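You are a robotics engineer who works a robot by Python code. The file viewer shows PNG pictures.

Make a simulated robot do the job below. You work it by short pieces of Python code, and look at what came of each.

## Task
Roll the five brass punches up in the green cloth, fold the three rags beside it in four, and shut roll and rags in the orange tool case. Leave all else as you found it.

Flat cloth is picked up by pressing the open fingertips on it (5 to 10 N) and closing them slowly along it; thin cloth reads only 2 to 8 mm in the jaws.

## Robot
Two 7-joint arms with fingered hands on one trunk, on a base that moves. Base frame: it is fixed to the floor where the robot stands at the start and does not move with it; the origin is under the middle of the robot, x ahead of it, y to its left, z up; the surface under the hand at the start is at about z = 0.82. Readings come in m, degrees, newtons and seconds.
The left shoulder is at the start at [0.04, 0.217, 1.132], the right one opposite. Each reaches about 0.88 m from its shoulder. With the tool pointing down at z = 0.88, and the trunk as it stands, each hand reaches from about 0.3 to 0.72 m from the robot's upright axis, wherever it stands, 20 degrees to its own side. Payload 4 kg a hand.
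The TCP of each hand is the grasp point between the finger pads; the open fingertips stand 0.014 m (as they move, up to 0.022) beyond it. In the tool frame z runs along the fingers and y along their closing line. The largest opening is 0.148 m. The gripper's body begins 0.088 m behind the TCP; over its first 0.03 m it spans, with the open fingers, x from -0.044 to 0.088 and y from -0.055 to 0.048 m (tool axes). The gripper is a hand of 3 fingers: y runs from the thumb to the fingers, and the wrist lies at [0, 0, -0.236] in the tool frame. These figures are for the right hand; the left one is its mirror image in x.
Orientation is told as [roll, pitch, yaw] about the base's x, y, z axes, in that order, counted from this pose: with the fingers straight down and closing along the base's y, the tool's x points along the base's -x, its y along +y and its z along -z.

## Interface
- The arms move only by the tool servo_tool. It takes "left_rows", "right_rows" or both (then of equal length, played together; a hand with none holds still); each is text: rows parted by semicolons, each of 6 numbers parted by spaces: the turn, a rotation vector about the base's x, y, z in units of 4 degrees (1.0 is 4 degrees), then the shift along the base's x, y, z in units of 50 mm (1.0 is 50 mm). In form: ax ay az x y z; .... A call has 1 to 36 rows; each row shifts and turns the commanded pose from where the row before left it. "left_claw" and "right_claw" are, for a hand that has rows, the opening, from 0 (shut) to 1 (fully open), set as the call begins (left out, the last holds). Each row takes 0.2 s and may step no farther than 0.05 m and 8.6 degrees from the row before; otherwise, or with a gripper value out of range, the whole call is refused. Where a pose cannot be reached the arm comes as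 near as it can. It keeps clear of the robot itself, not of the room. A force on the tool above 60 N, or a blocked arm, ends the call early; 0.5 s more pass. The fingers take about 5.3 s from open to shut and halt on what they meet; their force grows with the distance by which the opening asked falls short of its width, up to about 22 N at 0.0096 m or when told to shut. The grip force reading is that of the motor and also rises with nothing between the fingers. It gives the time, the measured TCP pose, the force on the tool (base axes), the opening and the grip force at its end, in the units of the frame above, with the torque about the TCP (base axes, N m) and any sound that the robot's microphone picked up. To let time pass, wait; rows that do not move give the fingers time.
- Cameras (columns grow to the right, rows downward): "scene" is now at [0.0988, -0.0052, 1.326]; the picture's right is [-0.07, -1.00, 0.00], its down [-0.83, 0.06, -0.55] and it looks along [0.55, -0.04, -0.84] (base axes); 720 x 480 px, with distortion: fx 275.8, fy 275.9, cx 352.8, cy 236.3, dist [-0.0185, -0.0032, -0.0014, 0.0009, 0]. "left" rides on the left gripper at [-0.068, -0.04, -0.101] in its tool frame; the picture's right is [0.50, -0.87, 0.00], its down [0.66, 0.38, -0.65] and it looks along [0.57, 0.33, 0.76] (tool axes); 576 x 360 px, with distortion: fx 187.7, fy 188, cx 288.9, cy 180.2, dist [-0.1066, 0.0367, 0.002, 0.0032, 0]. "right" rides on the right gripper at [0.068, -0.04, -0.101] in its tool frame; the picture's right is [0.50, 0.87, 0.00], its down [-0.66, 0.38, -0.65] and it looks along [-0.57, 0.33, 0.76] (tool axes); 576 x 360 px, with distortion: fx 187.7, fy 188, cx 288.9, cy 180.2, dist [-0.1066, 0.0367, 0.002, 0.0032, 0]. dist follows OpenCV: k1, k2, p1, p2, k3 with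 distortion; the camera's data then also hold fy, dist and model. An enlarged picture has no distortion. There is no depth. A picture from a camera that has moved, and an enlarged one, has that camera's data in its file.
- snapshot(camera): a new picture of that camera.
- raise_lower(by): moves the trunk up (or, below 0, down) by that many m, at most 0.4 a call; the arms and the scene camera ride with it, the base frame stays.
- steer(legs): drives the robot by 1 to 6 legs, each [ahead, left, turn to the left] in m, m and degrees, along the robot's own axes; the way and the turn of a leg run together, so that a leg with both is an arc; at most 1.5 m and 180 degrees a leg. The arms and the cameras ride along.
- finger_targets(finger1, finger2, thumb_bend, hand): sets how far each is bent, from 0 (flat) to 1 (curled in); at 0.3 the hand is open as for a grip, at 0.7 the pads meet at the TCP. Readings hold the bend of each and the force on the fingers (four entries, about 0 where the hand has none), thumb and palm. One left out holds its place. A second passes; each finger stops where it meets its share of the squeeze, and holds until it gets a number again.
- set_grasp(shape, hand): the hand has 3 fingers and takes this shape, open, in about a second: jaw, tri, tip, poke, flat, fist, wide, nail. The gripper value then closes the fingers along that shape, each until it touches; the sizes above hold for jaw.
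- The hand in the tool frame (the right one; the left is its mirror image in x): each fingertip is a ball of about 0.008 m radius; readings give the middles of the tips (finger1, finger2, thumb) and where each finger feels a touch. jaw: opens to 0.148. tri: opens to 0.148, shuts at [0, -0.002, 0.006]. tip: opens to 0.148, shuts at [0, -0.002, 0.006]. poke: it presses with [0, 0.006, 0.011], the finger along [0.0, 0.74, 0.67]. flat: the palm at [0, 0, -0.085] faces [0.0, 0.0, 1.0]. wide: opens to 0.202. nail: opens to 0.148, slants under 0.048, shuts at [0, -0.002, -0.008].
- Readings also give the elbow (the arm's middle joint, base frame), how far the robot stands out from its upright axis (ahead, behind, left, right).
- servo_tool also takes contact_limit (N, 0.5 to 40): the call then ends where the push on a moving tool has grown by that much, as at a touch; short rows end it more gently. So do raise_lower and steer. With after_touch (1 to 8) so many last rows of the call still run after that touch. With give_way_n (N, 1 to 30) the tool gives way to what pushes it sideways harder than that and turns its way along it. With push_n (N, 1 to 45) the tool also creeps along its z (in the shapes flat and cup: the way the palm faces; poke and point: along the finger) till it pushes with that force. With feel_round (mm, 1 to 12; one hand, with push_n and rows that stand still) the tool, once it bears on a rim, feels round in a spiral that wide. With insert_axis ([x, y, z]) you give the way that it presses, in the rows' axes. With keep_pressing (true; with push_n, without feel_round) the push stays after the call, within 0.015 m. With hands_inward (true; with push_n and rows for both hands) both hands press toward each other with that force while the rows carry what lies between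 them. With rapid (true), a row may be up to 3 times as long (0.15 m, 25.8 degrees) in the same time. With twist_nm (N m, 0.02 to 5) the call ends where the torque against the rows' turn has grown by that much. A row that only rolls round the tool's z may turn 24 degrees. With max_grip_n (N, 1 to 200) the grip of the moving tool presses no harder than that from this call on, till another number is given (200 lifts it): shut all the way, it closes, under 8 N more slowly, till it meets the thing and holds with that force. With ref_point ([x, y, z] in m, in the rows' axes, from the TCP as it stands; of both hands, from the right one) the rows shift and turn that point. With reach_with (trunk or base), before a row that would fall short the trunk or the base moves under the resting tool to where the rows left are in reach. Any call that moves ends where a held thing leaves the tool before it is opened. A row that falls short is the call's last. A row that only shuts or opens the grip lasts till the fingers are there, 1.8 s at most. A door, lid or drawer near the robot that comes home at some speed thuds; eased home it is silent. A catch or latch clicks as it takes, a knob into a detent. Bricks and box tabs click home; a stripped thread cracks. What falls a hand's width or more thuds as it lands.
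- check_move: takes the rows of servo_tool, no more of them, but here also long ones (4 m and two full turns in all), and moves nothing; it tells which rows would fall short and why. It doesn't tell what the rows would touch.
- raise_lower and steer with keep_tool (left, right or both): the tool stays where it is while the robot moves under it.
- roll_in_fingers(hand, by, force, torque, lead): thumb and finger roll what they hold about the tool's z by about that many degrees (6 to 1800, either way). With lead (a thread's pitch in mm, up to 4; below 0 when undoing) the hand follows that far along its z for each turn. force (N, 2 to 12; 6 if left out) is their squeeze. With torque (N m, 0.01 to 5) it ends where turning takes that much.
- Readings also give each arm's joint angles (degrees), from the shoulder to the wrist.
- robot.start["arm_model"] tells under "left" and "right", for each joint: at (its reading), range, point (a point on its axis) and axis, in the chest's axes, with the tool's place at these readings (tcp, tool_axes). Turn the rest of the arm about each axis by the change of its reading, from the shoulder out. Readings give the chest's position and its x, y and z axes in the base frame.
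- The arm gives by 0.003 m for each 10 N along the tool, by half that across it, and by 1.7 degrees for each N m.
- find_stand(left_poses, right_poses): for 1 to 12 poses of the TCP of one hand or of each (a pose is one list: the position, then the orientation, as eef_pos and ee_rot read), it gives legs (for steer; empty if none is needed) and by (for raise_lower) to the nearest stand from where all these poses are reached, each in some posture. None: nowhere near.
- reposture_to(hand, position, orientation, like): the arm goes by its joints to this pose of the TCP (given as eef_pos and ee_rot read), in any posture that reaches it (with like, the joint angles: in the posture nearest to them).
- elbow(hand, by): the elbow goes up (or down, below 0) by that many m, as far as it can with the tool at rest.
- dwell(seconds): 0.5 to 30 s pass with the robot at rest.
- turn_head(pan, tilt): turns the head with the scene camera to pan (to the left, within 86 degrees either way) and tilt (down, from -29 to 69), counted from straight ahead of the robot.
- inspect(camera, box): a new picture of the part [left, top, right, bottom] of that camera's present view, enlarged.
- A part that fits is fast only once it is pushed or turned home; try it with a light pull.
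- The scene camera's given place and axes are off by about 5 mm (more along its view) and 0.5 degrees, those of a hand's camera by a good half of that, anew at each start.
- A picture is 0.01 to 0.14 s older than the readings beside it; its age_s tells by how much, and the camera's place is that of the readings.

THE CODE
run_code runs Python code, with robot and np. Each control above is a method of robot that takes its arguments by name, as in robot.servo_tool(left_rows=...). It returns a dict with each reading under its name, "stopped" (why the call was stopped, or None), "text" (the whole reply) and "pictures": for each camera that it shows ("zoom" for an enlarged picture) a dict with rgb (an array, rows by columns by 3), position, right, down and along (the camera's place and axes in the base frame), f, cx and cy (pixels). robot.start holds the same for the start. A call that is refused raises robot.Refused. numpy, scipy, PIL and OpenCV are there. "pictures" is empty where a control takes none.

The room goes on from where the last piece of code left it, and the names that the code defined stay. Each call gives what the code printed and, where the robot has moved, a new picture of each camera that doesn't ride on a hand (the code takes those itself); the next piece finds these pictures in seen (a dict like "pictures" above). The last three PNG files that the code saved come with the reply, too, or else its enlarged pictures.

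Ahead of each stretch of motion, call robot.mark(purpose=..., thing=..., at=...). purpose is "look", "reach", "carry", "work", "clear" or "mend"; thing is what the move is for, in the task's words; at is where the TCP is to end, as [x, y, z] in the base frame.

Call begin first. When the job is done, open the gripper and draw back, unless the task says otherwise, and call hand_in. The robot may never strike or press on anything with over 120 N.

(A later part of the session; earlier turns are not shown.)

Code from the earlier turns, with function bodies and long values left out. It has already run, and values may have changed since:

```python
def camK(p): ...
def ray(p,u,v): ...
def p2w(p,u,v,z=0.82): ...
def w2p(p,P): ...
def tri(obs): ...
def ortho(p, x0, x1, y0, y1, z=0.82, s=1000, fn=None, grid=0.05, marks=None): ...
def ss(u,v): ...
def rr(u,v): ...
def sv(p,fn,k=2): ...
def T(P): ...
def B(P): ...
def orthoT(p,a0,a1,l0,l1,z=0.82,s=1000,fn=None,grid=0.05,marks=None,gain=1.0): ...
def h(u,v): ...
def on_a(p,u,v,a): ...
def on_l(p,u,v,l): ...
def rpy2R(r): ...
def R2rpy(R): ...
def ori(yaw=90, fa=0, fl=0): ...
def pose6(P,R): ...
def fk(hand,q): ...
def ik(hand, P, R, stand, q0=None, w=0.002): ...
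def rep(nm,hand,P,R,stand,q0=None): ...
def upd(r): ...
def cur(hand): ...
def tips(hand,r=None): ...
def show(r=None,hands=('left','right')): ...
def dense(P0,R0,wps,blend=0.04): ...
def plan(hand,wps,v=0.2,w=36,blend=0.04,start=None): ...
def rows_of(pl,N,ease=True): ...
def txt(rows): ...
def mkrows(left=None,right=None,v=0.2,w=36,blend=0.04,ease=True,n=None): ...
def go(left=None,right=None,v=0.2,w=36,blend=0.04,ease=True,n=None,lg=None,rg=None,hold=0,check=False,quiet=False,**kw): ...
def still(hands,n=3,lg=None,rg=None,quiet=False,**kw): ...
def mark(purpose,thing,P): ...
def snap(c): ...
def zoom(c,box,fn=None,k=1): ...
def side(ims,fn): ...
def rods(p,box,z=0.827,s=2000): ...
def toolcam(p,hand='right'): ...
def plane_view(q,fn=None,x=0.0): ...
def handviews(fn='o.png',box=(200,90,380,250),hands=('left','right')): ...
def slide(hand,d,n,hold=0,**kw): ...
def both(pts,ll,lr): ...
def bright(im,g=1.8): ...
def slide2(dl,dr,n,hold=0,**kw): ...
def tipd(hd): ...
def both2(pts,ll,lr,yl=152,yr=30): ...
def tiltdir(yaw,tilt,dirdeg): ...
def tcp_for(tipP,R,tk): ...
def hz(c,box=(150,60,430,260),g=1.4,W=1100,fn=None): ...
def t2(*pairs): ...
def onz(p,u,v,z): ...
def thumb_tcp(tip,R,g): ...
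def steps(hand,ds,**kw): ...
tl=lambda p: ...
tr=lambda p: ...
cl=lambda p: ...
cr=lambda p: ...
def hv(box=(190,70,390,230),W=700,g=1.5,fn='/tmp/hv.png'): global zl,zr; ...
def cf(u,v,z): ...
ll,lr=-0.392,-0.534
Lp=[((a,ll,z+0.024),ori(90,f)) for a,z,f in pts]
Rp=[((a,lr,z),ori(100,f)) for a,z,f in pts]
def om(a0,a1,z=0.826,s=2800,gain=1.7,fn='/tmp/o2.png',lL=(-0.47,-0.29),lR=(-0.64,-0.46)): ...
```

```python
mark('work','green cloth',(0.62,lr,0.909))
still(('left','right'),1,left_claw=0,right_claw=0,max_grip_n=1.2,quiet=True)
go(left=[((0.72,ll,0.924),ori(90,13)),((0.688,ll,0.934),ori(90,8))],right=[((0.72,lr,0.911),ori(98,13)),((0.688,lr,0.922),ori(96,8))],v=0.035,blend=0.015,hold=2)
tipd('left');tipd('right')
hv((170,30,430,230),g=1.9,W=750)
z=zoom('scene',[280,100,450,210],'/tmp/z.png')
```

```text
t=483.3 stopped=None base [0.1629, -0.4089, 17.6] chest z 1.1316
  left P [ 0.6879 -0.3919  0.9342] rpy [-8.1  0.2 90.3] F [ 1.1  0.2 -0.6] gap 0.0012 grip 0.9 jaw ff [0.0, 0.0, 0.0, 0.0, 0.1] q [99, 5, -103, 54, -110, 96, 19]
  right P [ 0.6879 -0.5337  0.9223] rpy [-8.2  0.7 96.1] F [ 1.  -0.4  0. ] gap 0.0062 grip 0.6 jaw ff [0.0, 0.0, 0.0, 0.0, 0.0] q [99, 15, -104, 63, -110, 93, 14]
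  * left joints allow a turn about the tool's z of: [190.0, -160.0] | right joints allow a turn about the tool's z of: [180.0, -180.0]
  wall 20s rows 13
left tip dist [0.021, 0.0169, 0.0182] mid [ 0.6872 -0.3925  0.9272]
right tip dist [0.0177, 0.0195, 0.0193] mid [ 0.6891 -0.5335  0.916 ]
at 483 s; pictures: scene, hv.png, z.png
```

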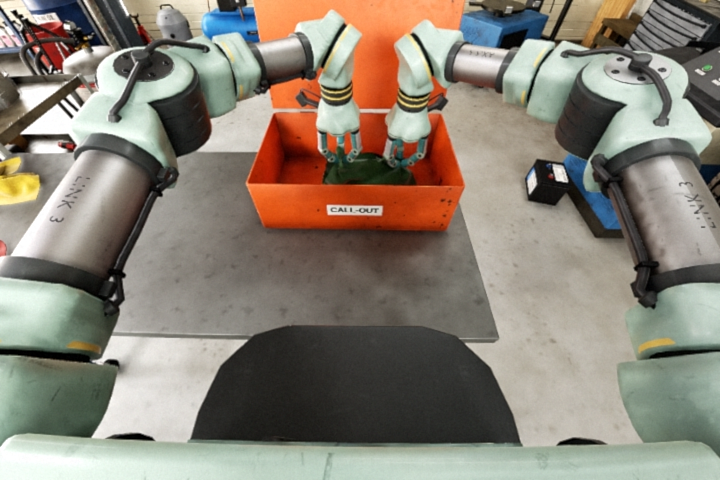

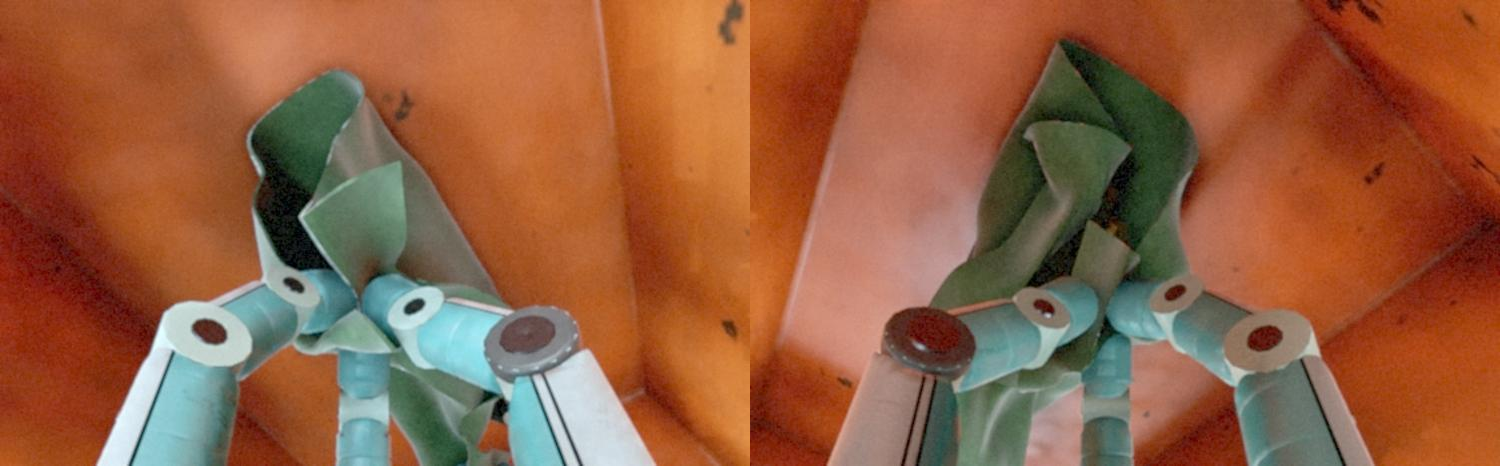

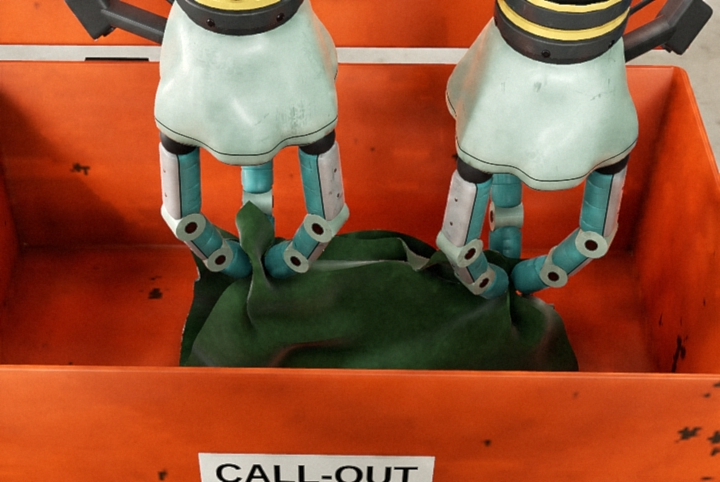

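```python
still('right',1,right_claw=0,max_grip_n=200,quiet=True)
go(left=[((0.655,ll,0.930),ori(90,4)),((0.625,ll,0.912),ori(90,0))],right=[((0.655,lr,0.922),ori(94,4)),((0.625,lr,0.905),ori(92,0))],v=0.035,blend=0.015,hold=2)
tipd('left');tipd('right')
hv((170,0,450,220),g=1.9,W=750)
om(0.60,0.82,z=0.835)
z=zoom('scene',[280,100,450,210],'/tmp/z.png')
```

```text
t=487.2 stopped=None base [0.1629, -0.4088, 17.6] chest z 1.1316
  left P [ 0.6241 -0.3921  0.9121] rpy [ 0.1  0.1 89.9] F [ 1.9  0.3 -0.4] gap 0.0011 grip 1.2 jaw ff [0.0, 0.0, 0.0, 0.1, 0.1] q [98, 10, -101, 67, -110, 101, 24]
  right P [ 0.6245 -0.5338  0.9046] rpy [ 0.1  0.3 92. ] F [ 1.7  0.  -0.4] gap 0.006 grip 21.6 jaw ff [0.1, 0.1, 0.1, 0.1, 0.0] q [99, 19, -105, 74, -108, 98, 22]
  * left joints allow a turn about the tool's z of: [190.0, -170.0] | right joints allow a turn about the tool's z of: [170.0, -190.0]
  wall 23s rows 14
left tip dist [0.0204, 0.0169, 0.0179] mid [ 0.6224 -0.3926  0.9053]
right tip dist [0.0149, 0.0154, 0.018] mid [ 0.6246 -0.5333  0.8996]
at 487 s; pictures: scene, hv.png, o2.png, z.png
```

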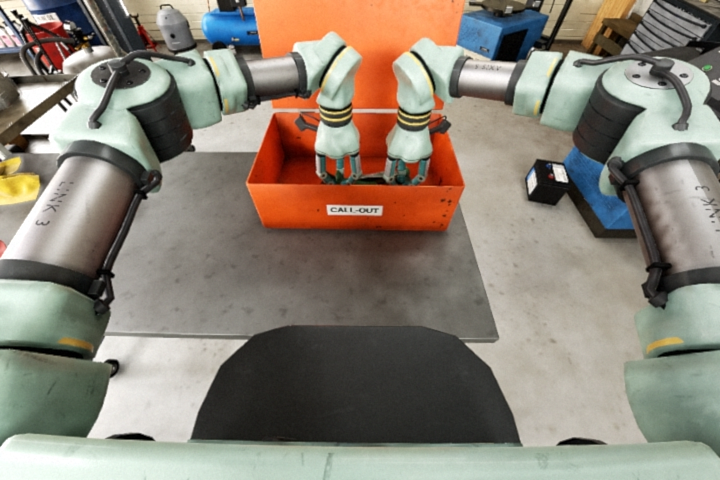

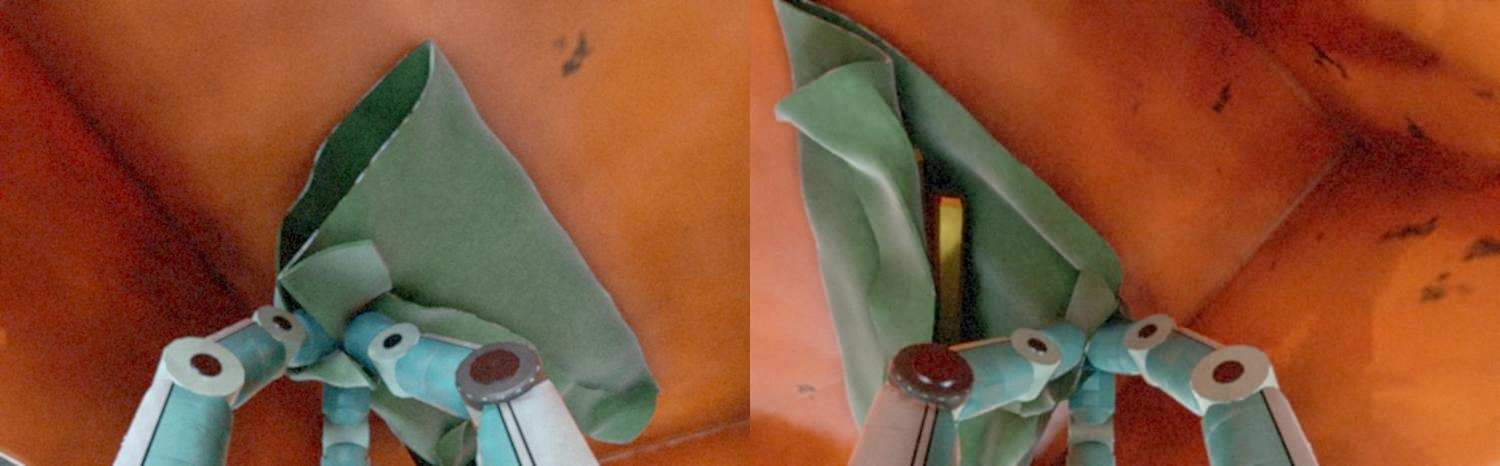

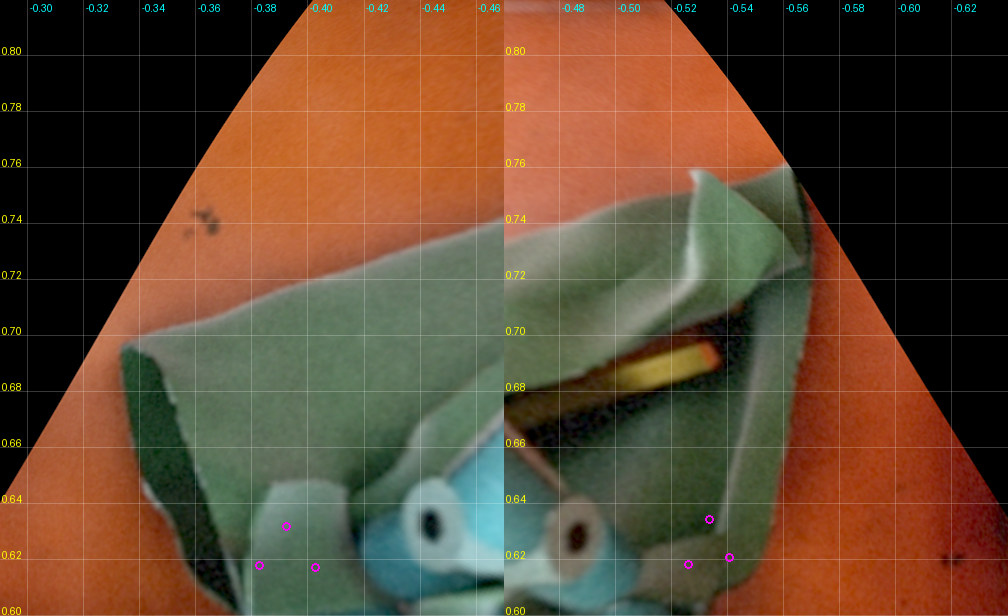

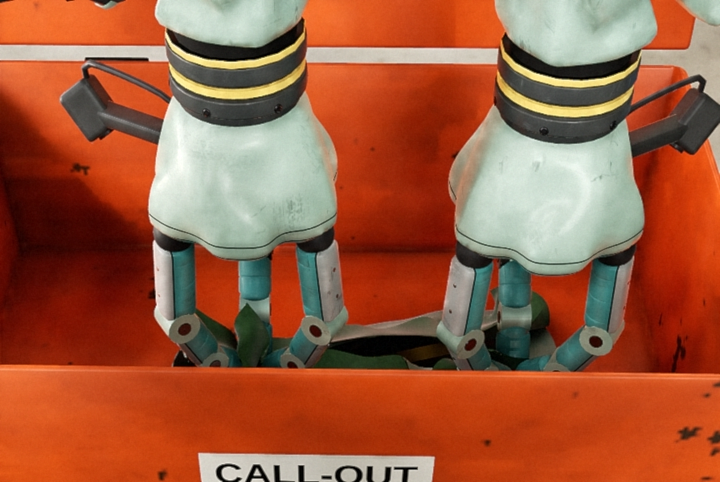

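```python
mark('mend','roll',(0.77,ll,0.895))
still('left',1,left_claw=0,max_grip_n=200,quiet=True)
go(left=[((0.68,ll,0.918),ori(90,8)),((0.735,ll,0.905),ori(90,16)),((0.772,ll,0.893),ori(90,22))],right=[((0.66,lr+0.002,0.92),ori(94,5)),((0.69,lr+0.006,0.922),ori(96,10)),((0.712,lr+0.01,0.917),ori(98,13))],v=0.06,blend=0.015,hold=2)
tipd('left');tipd('right')
hv((150,20,430,240),g=1.9,W=750)
om(0.60,0.82,z=0.832)
z=zoom('scene',[280,100,450,210],'/tmp/z.png')
```

```text
t=491.6 stopped=None base [0.1629, -0.4088, 17.6] chest z 1.1316
  left P [ 0.7728 -0.3924  0.8933] rpy [-22.   -0.3  89.9] F [0.9 0.2 0.3] gap 0.0009 grip 21.9 jaw ff [0.0, 0.1, 0.1, 0.0, 0.1] q [92, -1, -101, 37, -117, 80, 18]
  right P [ 0.7125 -0.5242  0.9169] rpy [-12.6   1.4  97.5] F [0.5 0.8 0.1] gap 0.006 grip 22.1 jaw ff [0.1, 0.0, 0.0, 0.0, 0.0] q [98, 13, -104, 60, -112, 88, 14]
  * left joints allow a turn about the tool's z of: [190.0, -160.0] | right joints allow a turn about the tool's z of: [180.0, -180.0]
  wall 31s rows 17
left tip dist [0.0177, 0.0153, 0.017] mid [ 0.7736 -0.3934  0.8866]
right tip dist [0.0163, 0.0154, 0.0197] mid [ 0.7132 -0.5233  0.9119]
at 492 s; pictures: scene, hv.png, o2.png, z.png
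```

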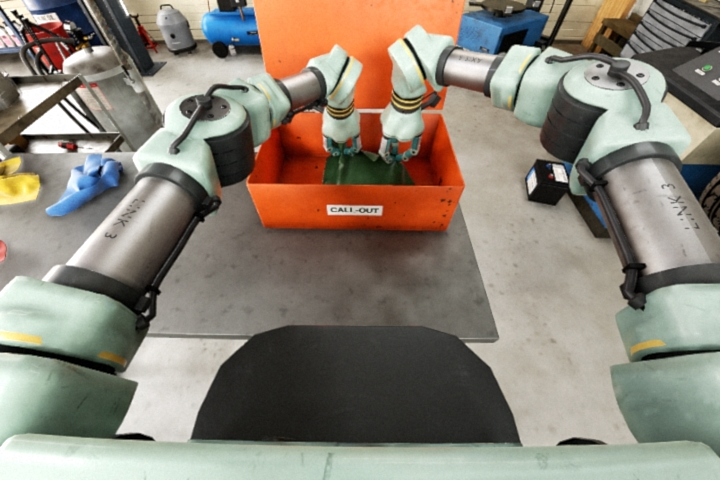

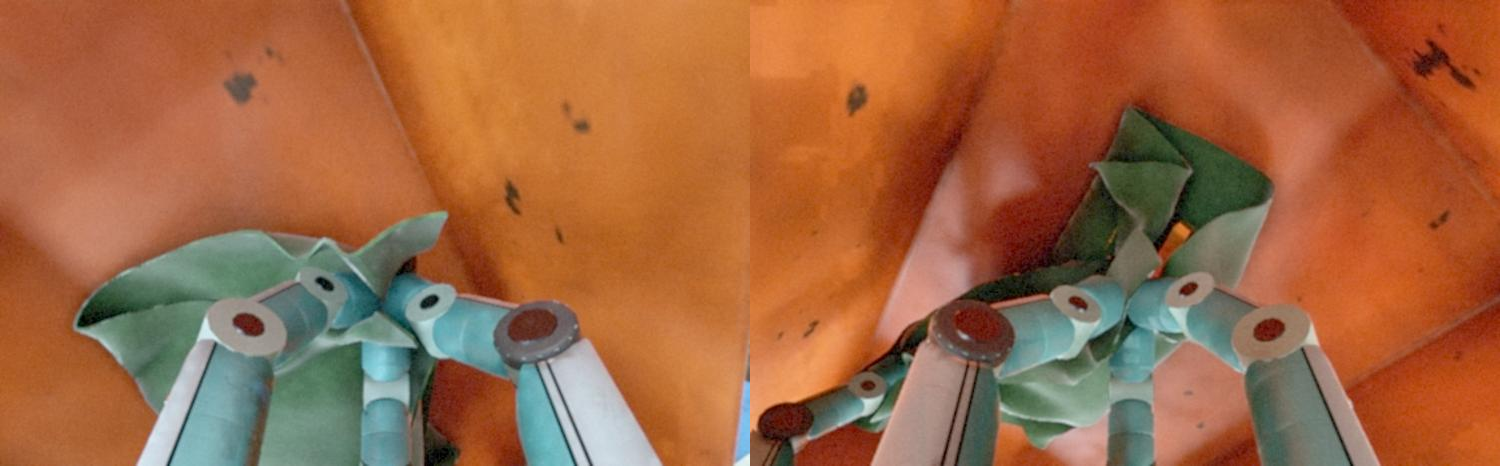

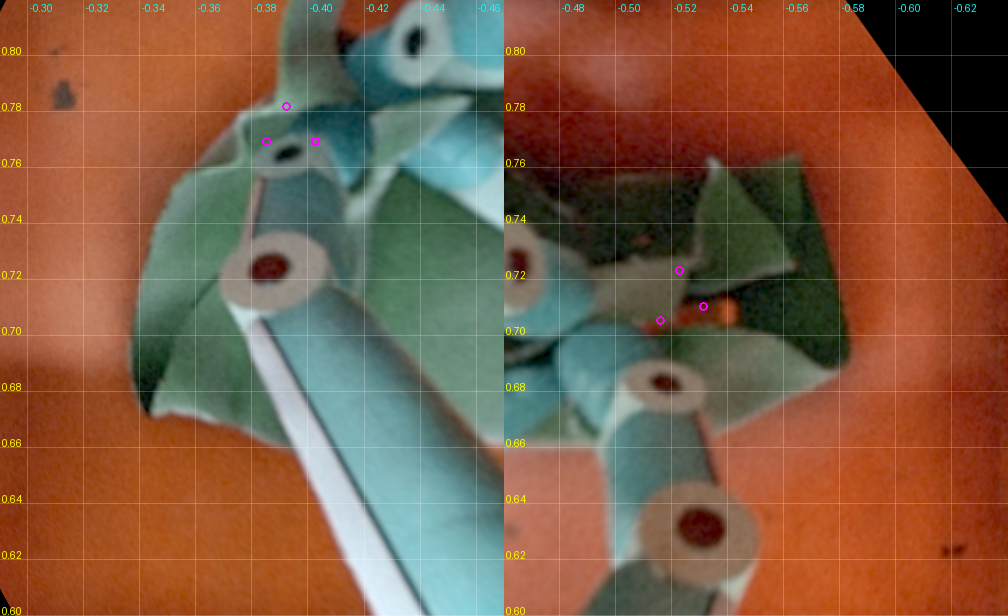

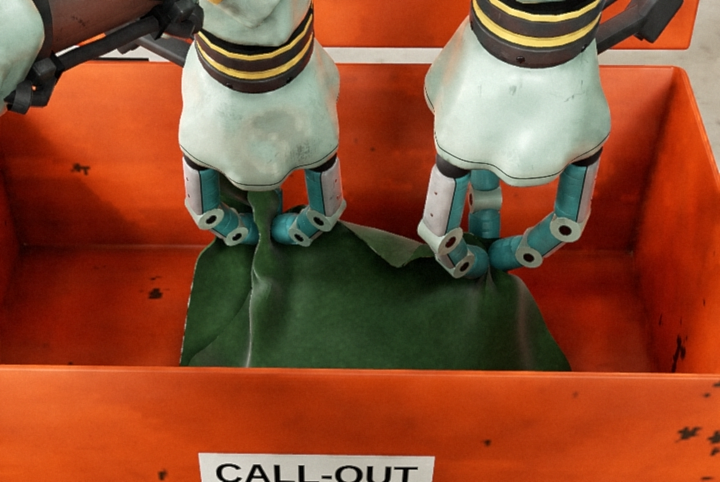

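```python
print(cur('left')); print(cur('right'))
p=snap('scene'); sv(p,'s.png',2)
hv([0,0,576,360],900,1.0,'hv.png')
```

```text
(array([ 0.7728, -0.3924,  0.8933]), array([[-0.0017, -0.9272,  0.3746],
       [-1.    ,  0.0036,  0.0042],
       [-0.0052, -0.3746, -0.9272]]))
(array([ 0.7125, -0.5242,  0.9169]), array([[ 0.1305, -0.9669,  0.2194],
       [-0.9911, -0.1327,  0.0048],
       [ 0.0244, -0.2181, -0.9756]]))
at 492 s; pictures: s.png, hv.png
```

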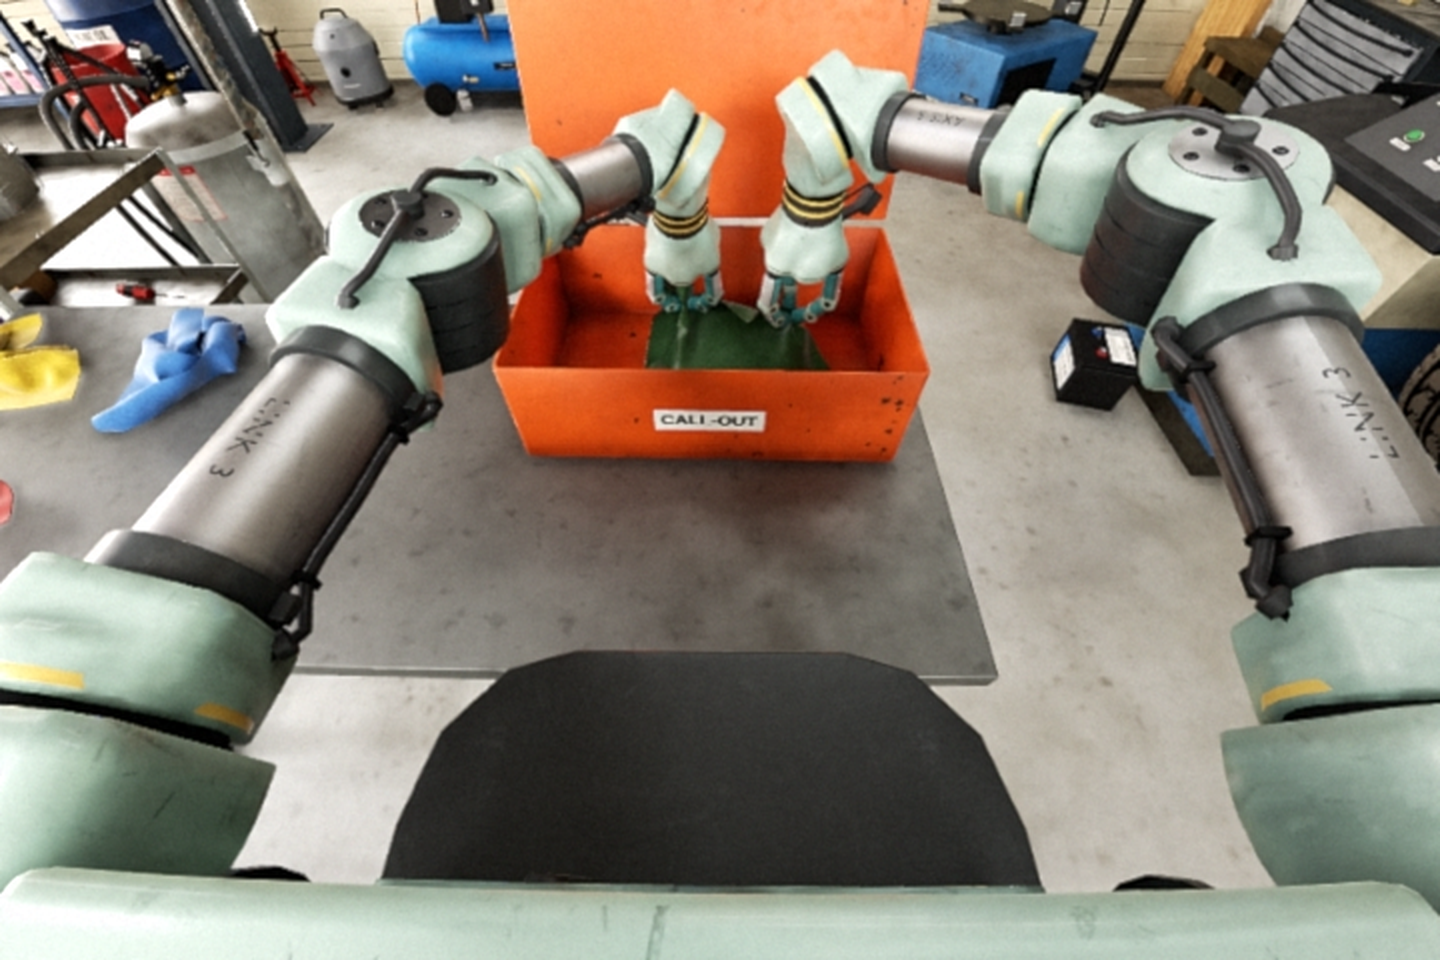

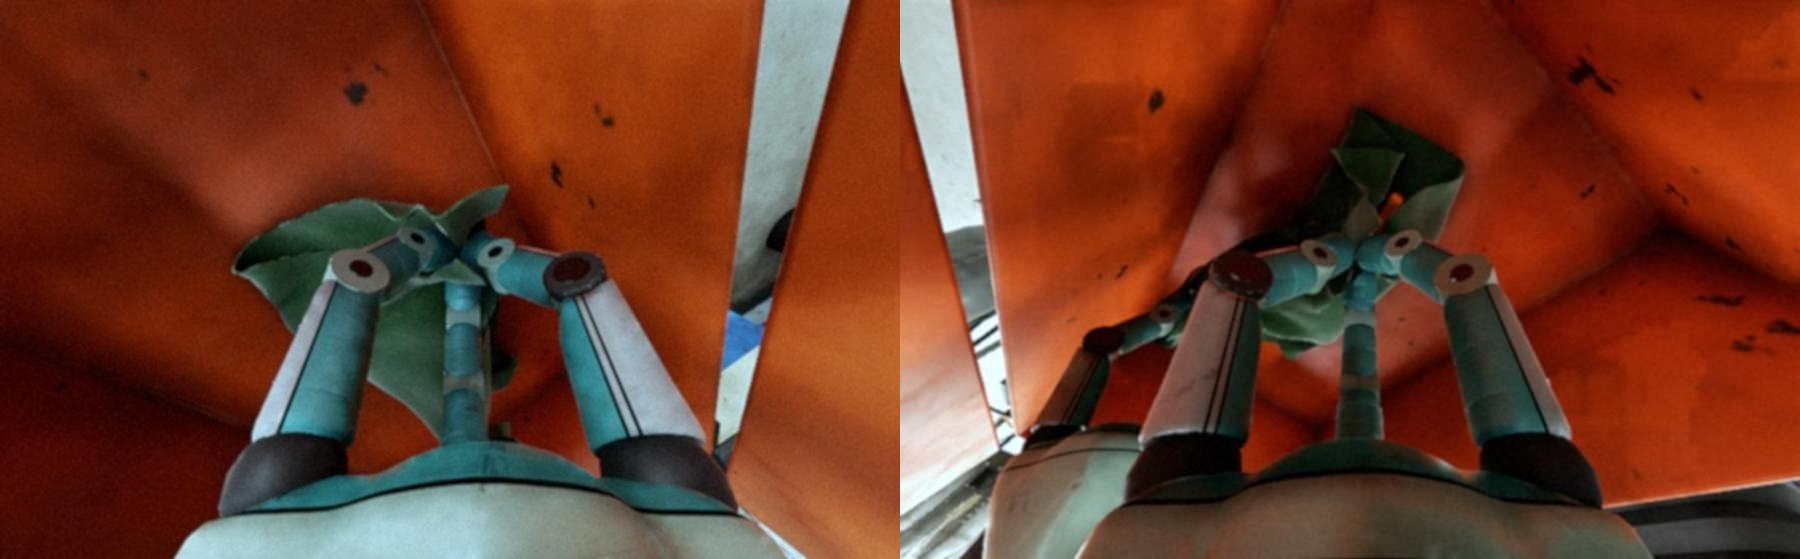

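```python
z=zoom('scene',[295,125,445,205],'/tmp/z.png')
hv((190,70,390,230),800,1.7,'/tmp/hv.png')
```

```text
at 492 s; pictures: z.png, hv.png
```

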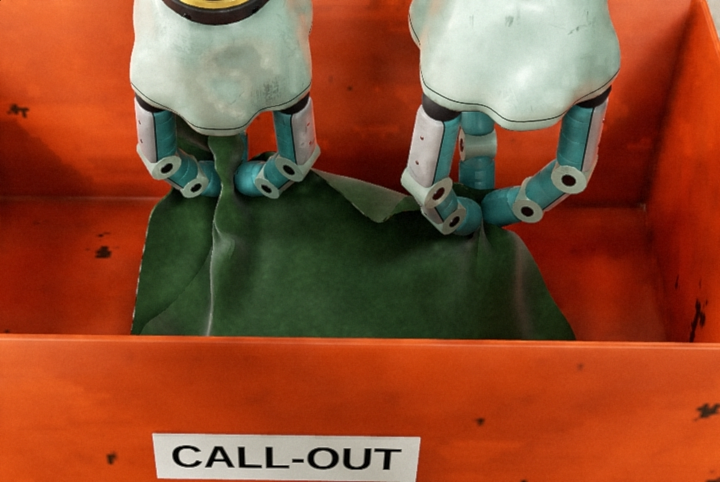

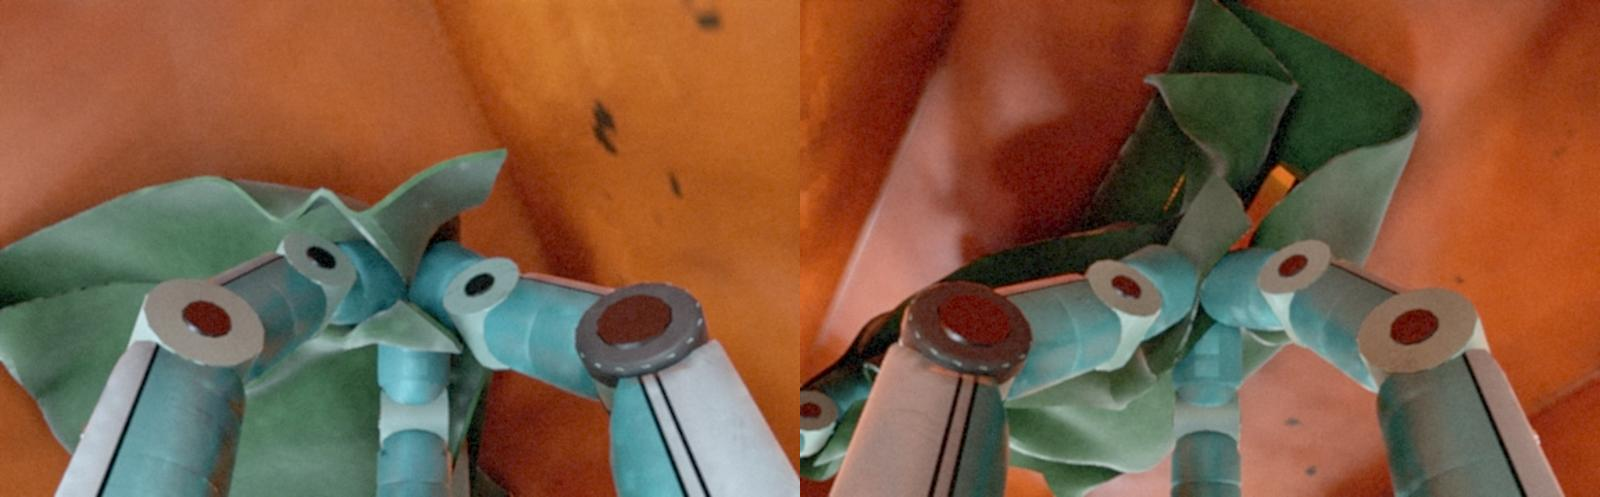

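```python
mark('work','green cloth: lay the inner flap over the punches',[0.685,-0.392,0.868])
r=go(left=[([0.73,-0.392,0.888],ori(90,14)),([0.685,-0.392,0.868],ori(90,6))],
     right=[([0.68,-0.528,0.905],ori(95,8)),([0.645,-0.532,0.888],ori(92,2))],v=0.07,w=20,hold=1)
z=zoom('scene',[295,125,445,215],'/tmp/z.png')
hv((150,50,430,250),850,1.7,'/tmp/hv.png')
```

```text
t=493.9 stopped=None base [0.1629, -0.4088, 17.6] chest z 1.1316
  left P [ 0.6847 -0.3921  0.8684] rpy [-6.2  0.1 90.1] F [0.9 0.2 0.5] gap 0.0009 grip 22.5 jaw ff [0.0, 0.1, 0.0, 0.0, 0.0] q [92, 4, -102, 52, -113, 92, 19]
  right P [ 0.6441 -0.5322  0.8881] rpy [-2.2  0.3 92.3] F [ 1.  -0.  -0.1] gap 0.006 grip 21.6 jaw ff [0.0, 0.0, 0.0, 0.0, 0.0] q [97, 17, -105, 70, -110, 94, 21]
  * left joints allow a turn about the tool's z of: [190.0, -160.0] | right joints allow a turn about the tool's z of: [170.0, -190.0]
  wall 18s rows 10
at 494 s; pictures: scene, z.png, hv.png
```

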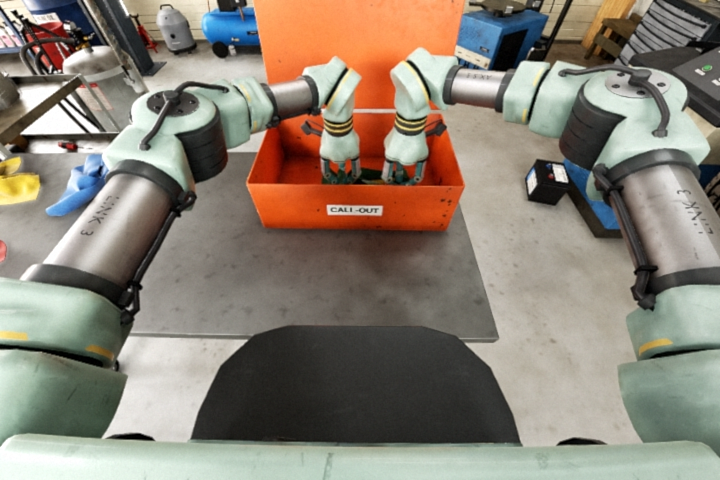

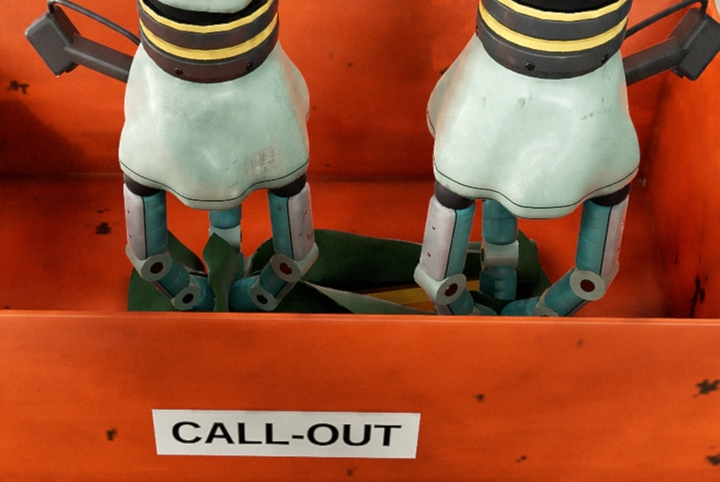

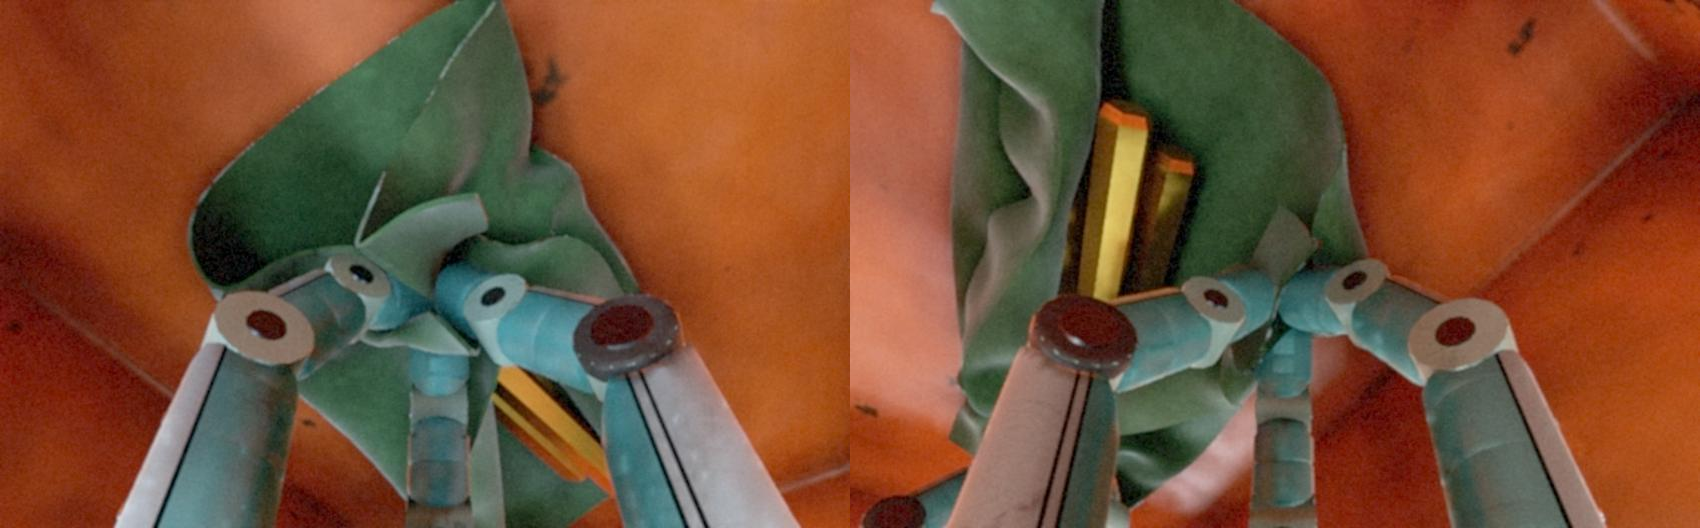

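```python
om(0.57,0.81,z=0.835,s=3000,gain=1.8,lL=(-0.56,-0.29),lR=(-0.63,-0.36))
```

```text
at 494 s; pictures: o2.png
```

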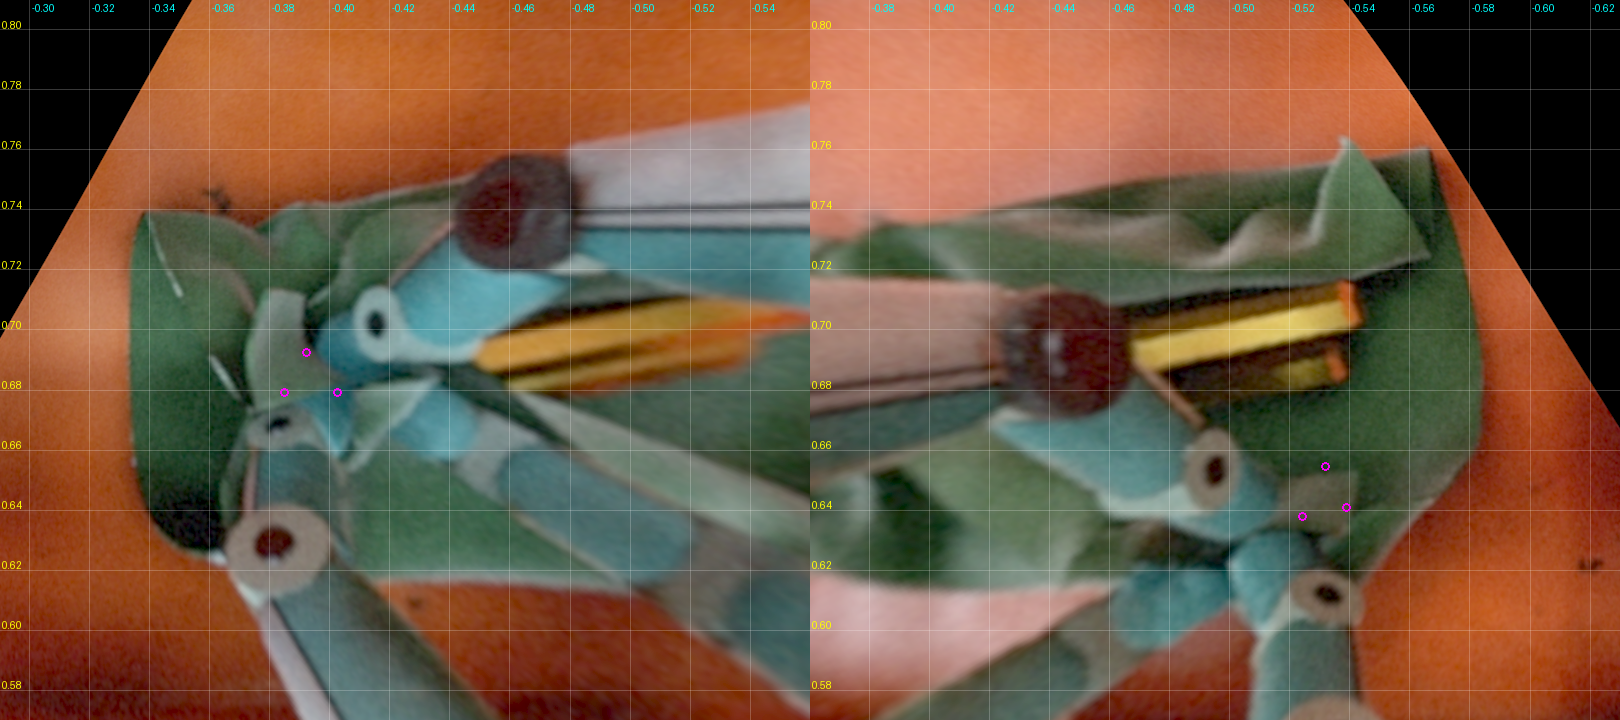

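```python
mark('work','green cloth: run the inner flap out over the punches',[0.625,-0.392,0.853])
r=go(left=[([0.675,-0.392,0.858],ori(90,4))],v=0.04,w=10,n=3,lg=0.008,quiet=True)
r=go(left=[([0.655,-0.392,0.853],ori(90,2)),([0.628,-0.392,0.853],ori(90,0))],v=0.05,w=10)
print(tipd('left'))
hv((150,50,430,250),850,1.7,'/tmp/hv.png')
om(0.57,0.81,z=0.835,s=3000,gain=1.8,lL=(-0.56,-0.29),lR=(-0.63,-0.36))
```

```text
t=497.8 stopped=None base [0.1629, -0.4088, 17.6] chest z 1.1316
  left P [ 0.628  -0.3911  0.8527] rpy [ 0.1  0.1 90.1] F [0.5 0.7 1. ] gap 0.0078 grip 0.0 jaw ff [0.1, 0.0, 0.0, 0.1, 0.0] q [92, 9, -103, 65, -112, 95, 26]
  * left joints allow a turn about the tool's z of: [190.0, -170.0]
  wall 10s rows 7
left tip dist [0.0215, 0.022, 0.0223] mid [ 0.6279 -0.3907  0.8468]
None
at 498 s; pictures: scene, hv.png, o2.png
```

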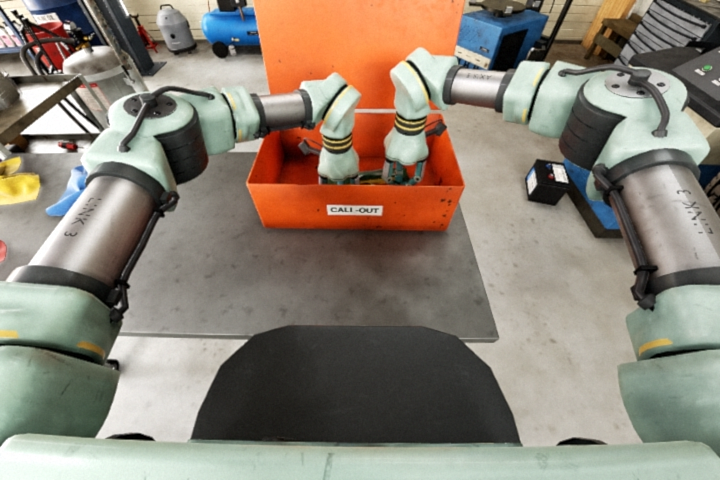

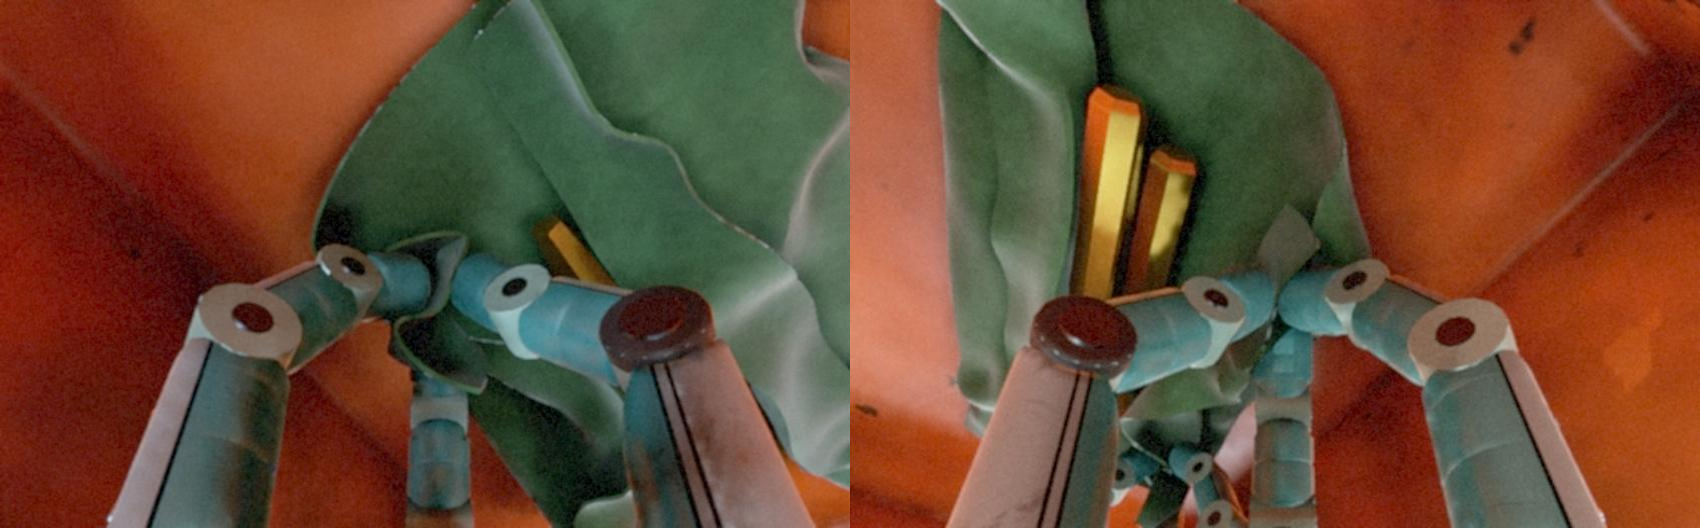

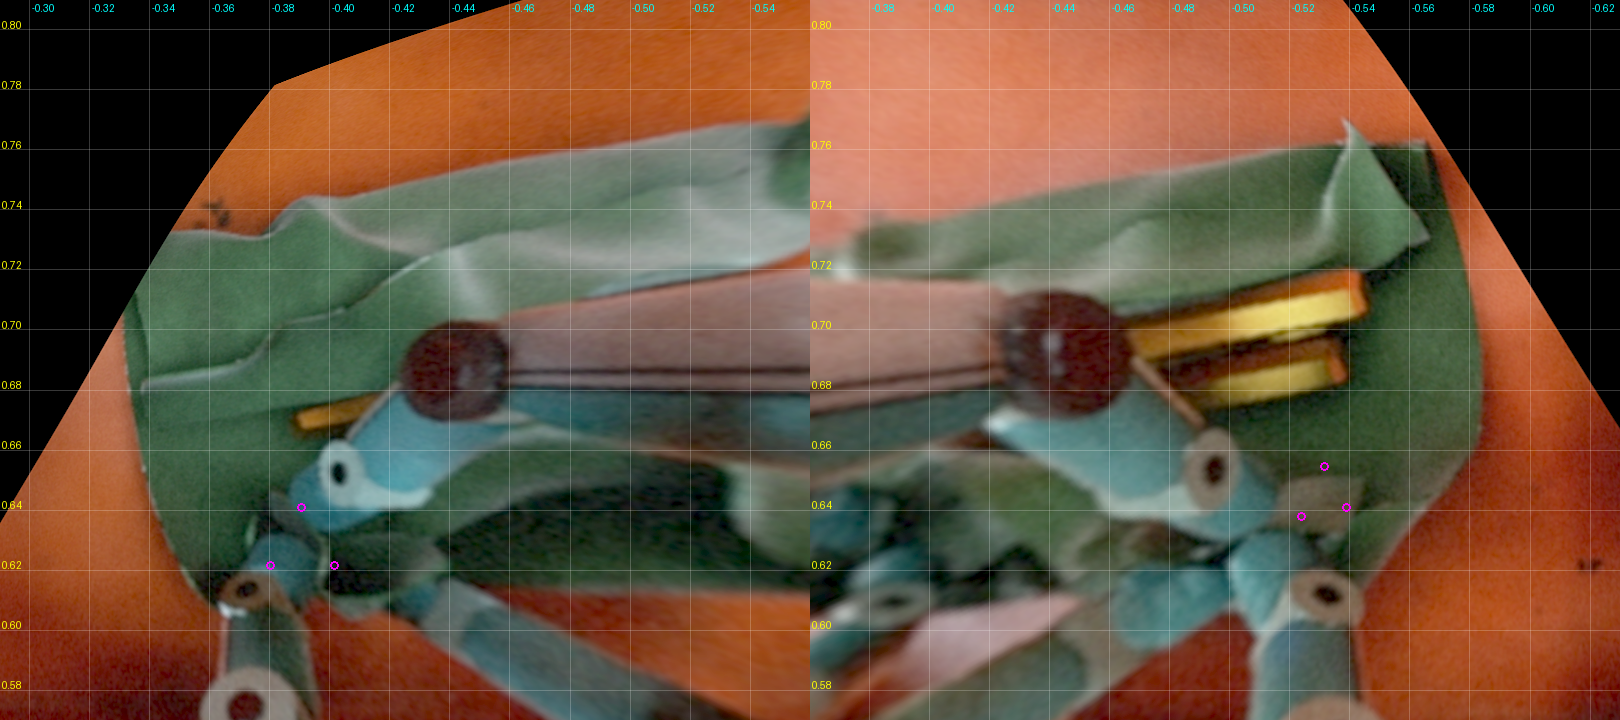

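```python
mark('work','green cloth: lay the outer flap aside',[0.617,-0.532,0.853])
r=go(left=[([0.622,-0.388,0.856],ori(90,0))],right=[([0.628,-0.532,0.872],ori(91,1)),([0.617,-0.532,0.853],ori(90,0))],v=0.06,w=10,lg=0.0,hold=1)
tipd('left')
mark('reach','green cloth: folded-back corner of the inner flap',[0.72,-0.535,0.895])
r=still('right',4,rg=0.036,quiet=True)
r=go(right=[([0.622,-0.533,0.895],ori(90,0)),([0.715,-0.538,0.90],ori(90,10))],v=0.12,w=20,blend=0.025,hold=1)
z=zoom('scene',[295,125,445,215],'/tmp/z.png')
hv((130,30,450,270),850,1.7,'/tmp/hv.png')
om(0.57,0.81,z=0.84,s=3000,gain=1.8,lL=(-0.58,-0.31),lR=(-0.63,-0.36))
```

```text
t=499.3 stopped=None base [0.1629, -0.4088, 17.6] chest z 1.1316
  left P [ 0.6214 -0.3889  0.8563] rpy [ 0.1  0.1 90.1] F [0.2 0.8 0.9] gap 0.0 grip 22.1 jaw ff [0.0, 0.0, 0.0, 0.0, 0.1] q [93, 10, -103, 68, -112, 95, 27]
  right P [ 0.6172 -0.5321  0.8526] rpy [ 0.1 -0.2 89.9] F [ 0.8 -0.2  0.4] gap 0.006 grip 21.7 jaw ff [0.0, 0.0, 0.0, 0.0, 0.0] q [94, 20, -105, 76, -111, 92, 28]
  * left joints allow a turn about the tool's z of: [200.0, -170.0] | right joints allow a turn about the tool's z of: [170.0, -200.0]
  wall 9s rows 6
left tip dist [0.0167, 0.0145, 0.0147] mid [ 0.6204 -0.3893  0.8487]
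t=502.9 stopped=None base [0.1629, -0.4088, 17.6] chest z 1.1316
  right P [ 0.7152 -0.5378  0.9005] rpy [-10.2   0.   89.9] F [ 0.1  0.1 -0.1] gap 0.0365 grip 0.1 jaw ff [0.0, 0.0, 0.0, 0.0, 0.0] q [96, 13, -105, 55, -111, 90, 16]
  * right joints allow a turn about the tool's z of: [170.0, -180.0]
  wall 11s rows 9
at 503 s; pictures: scene, z.png, hv.png, o2.png
```

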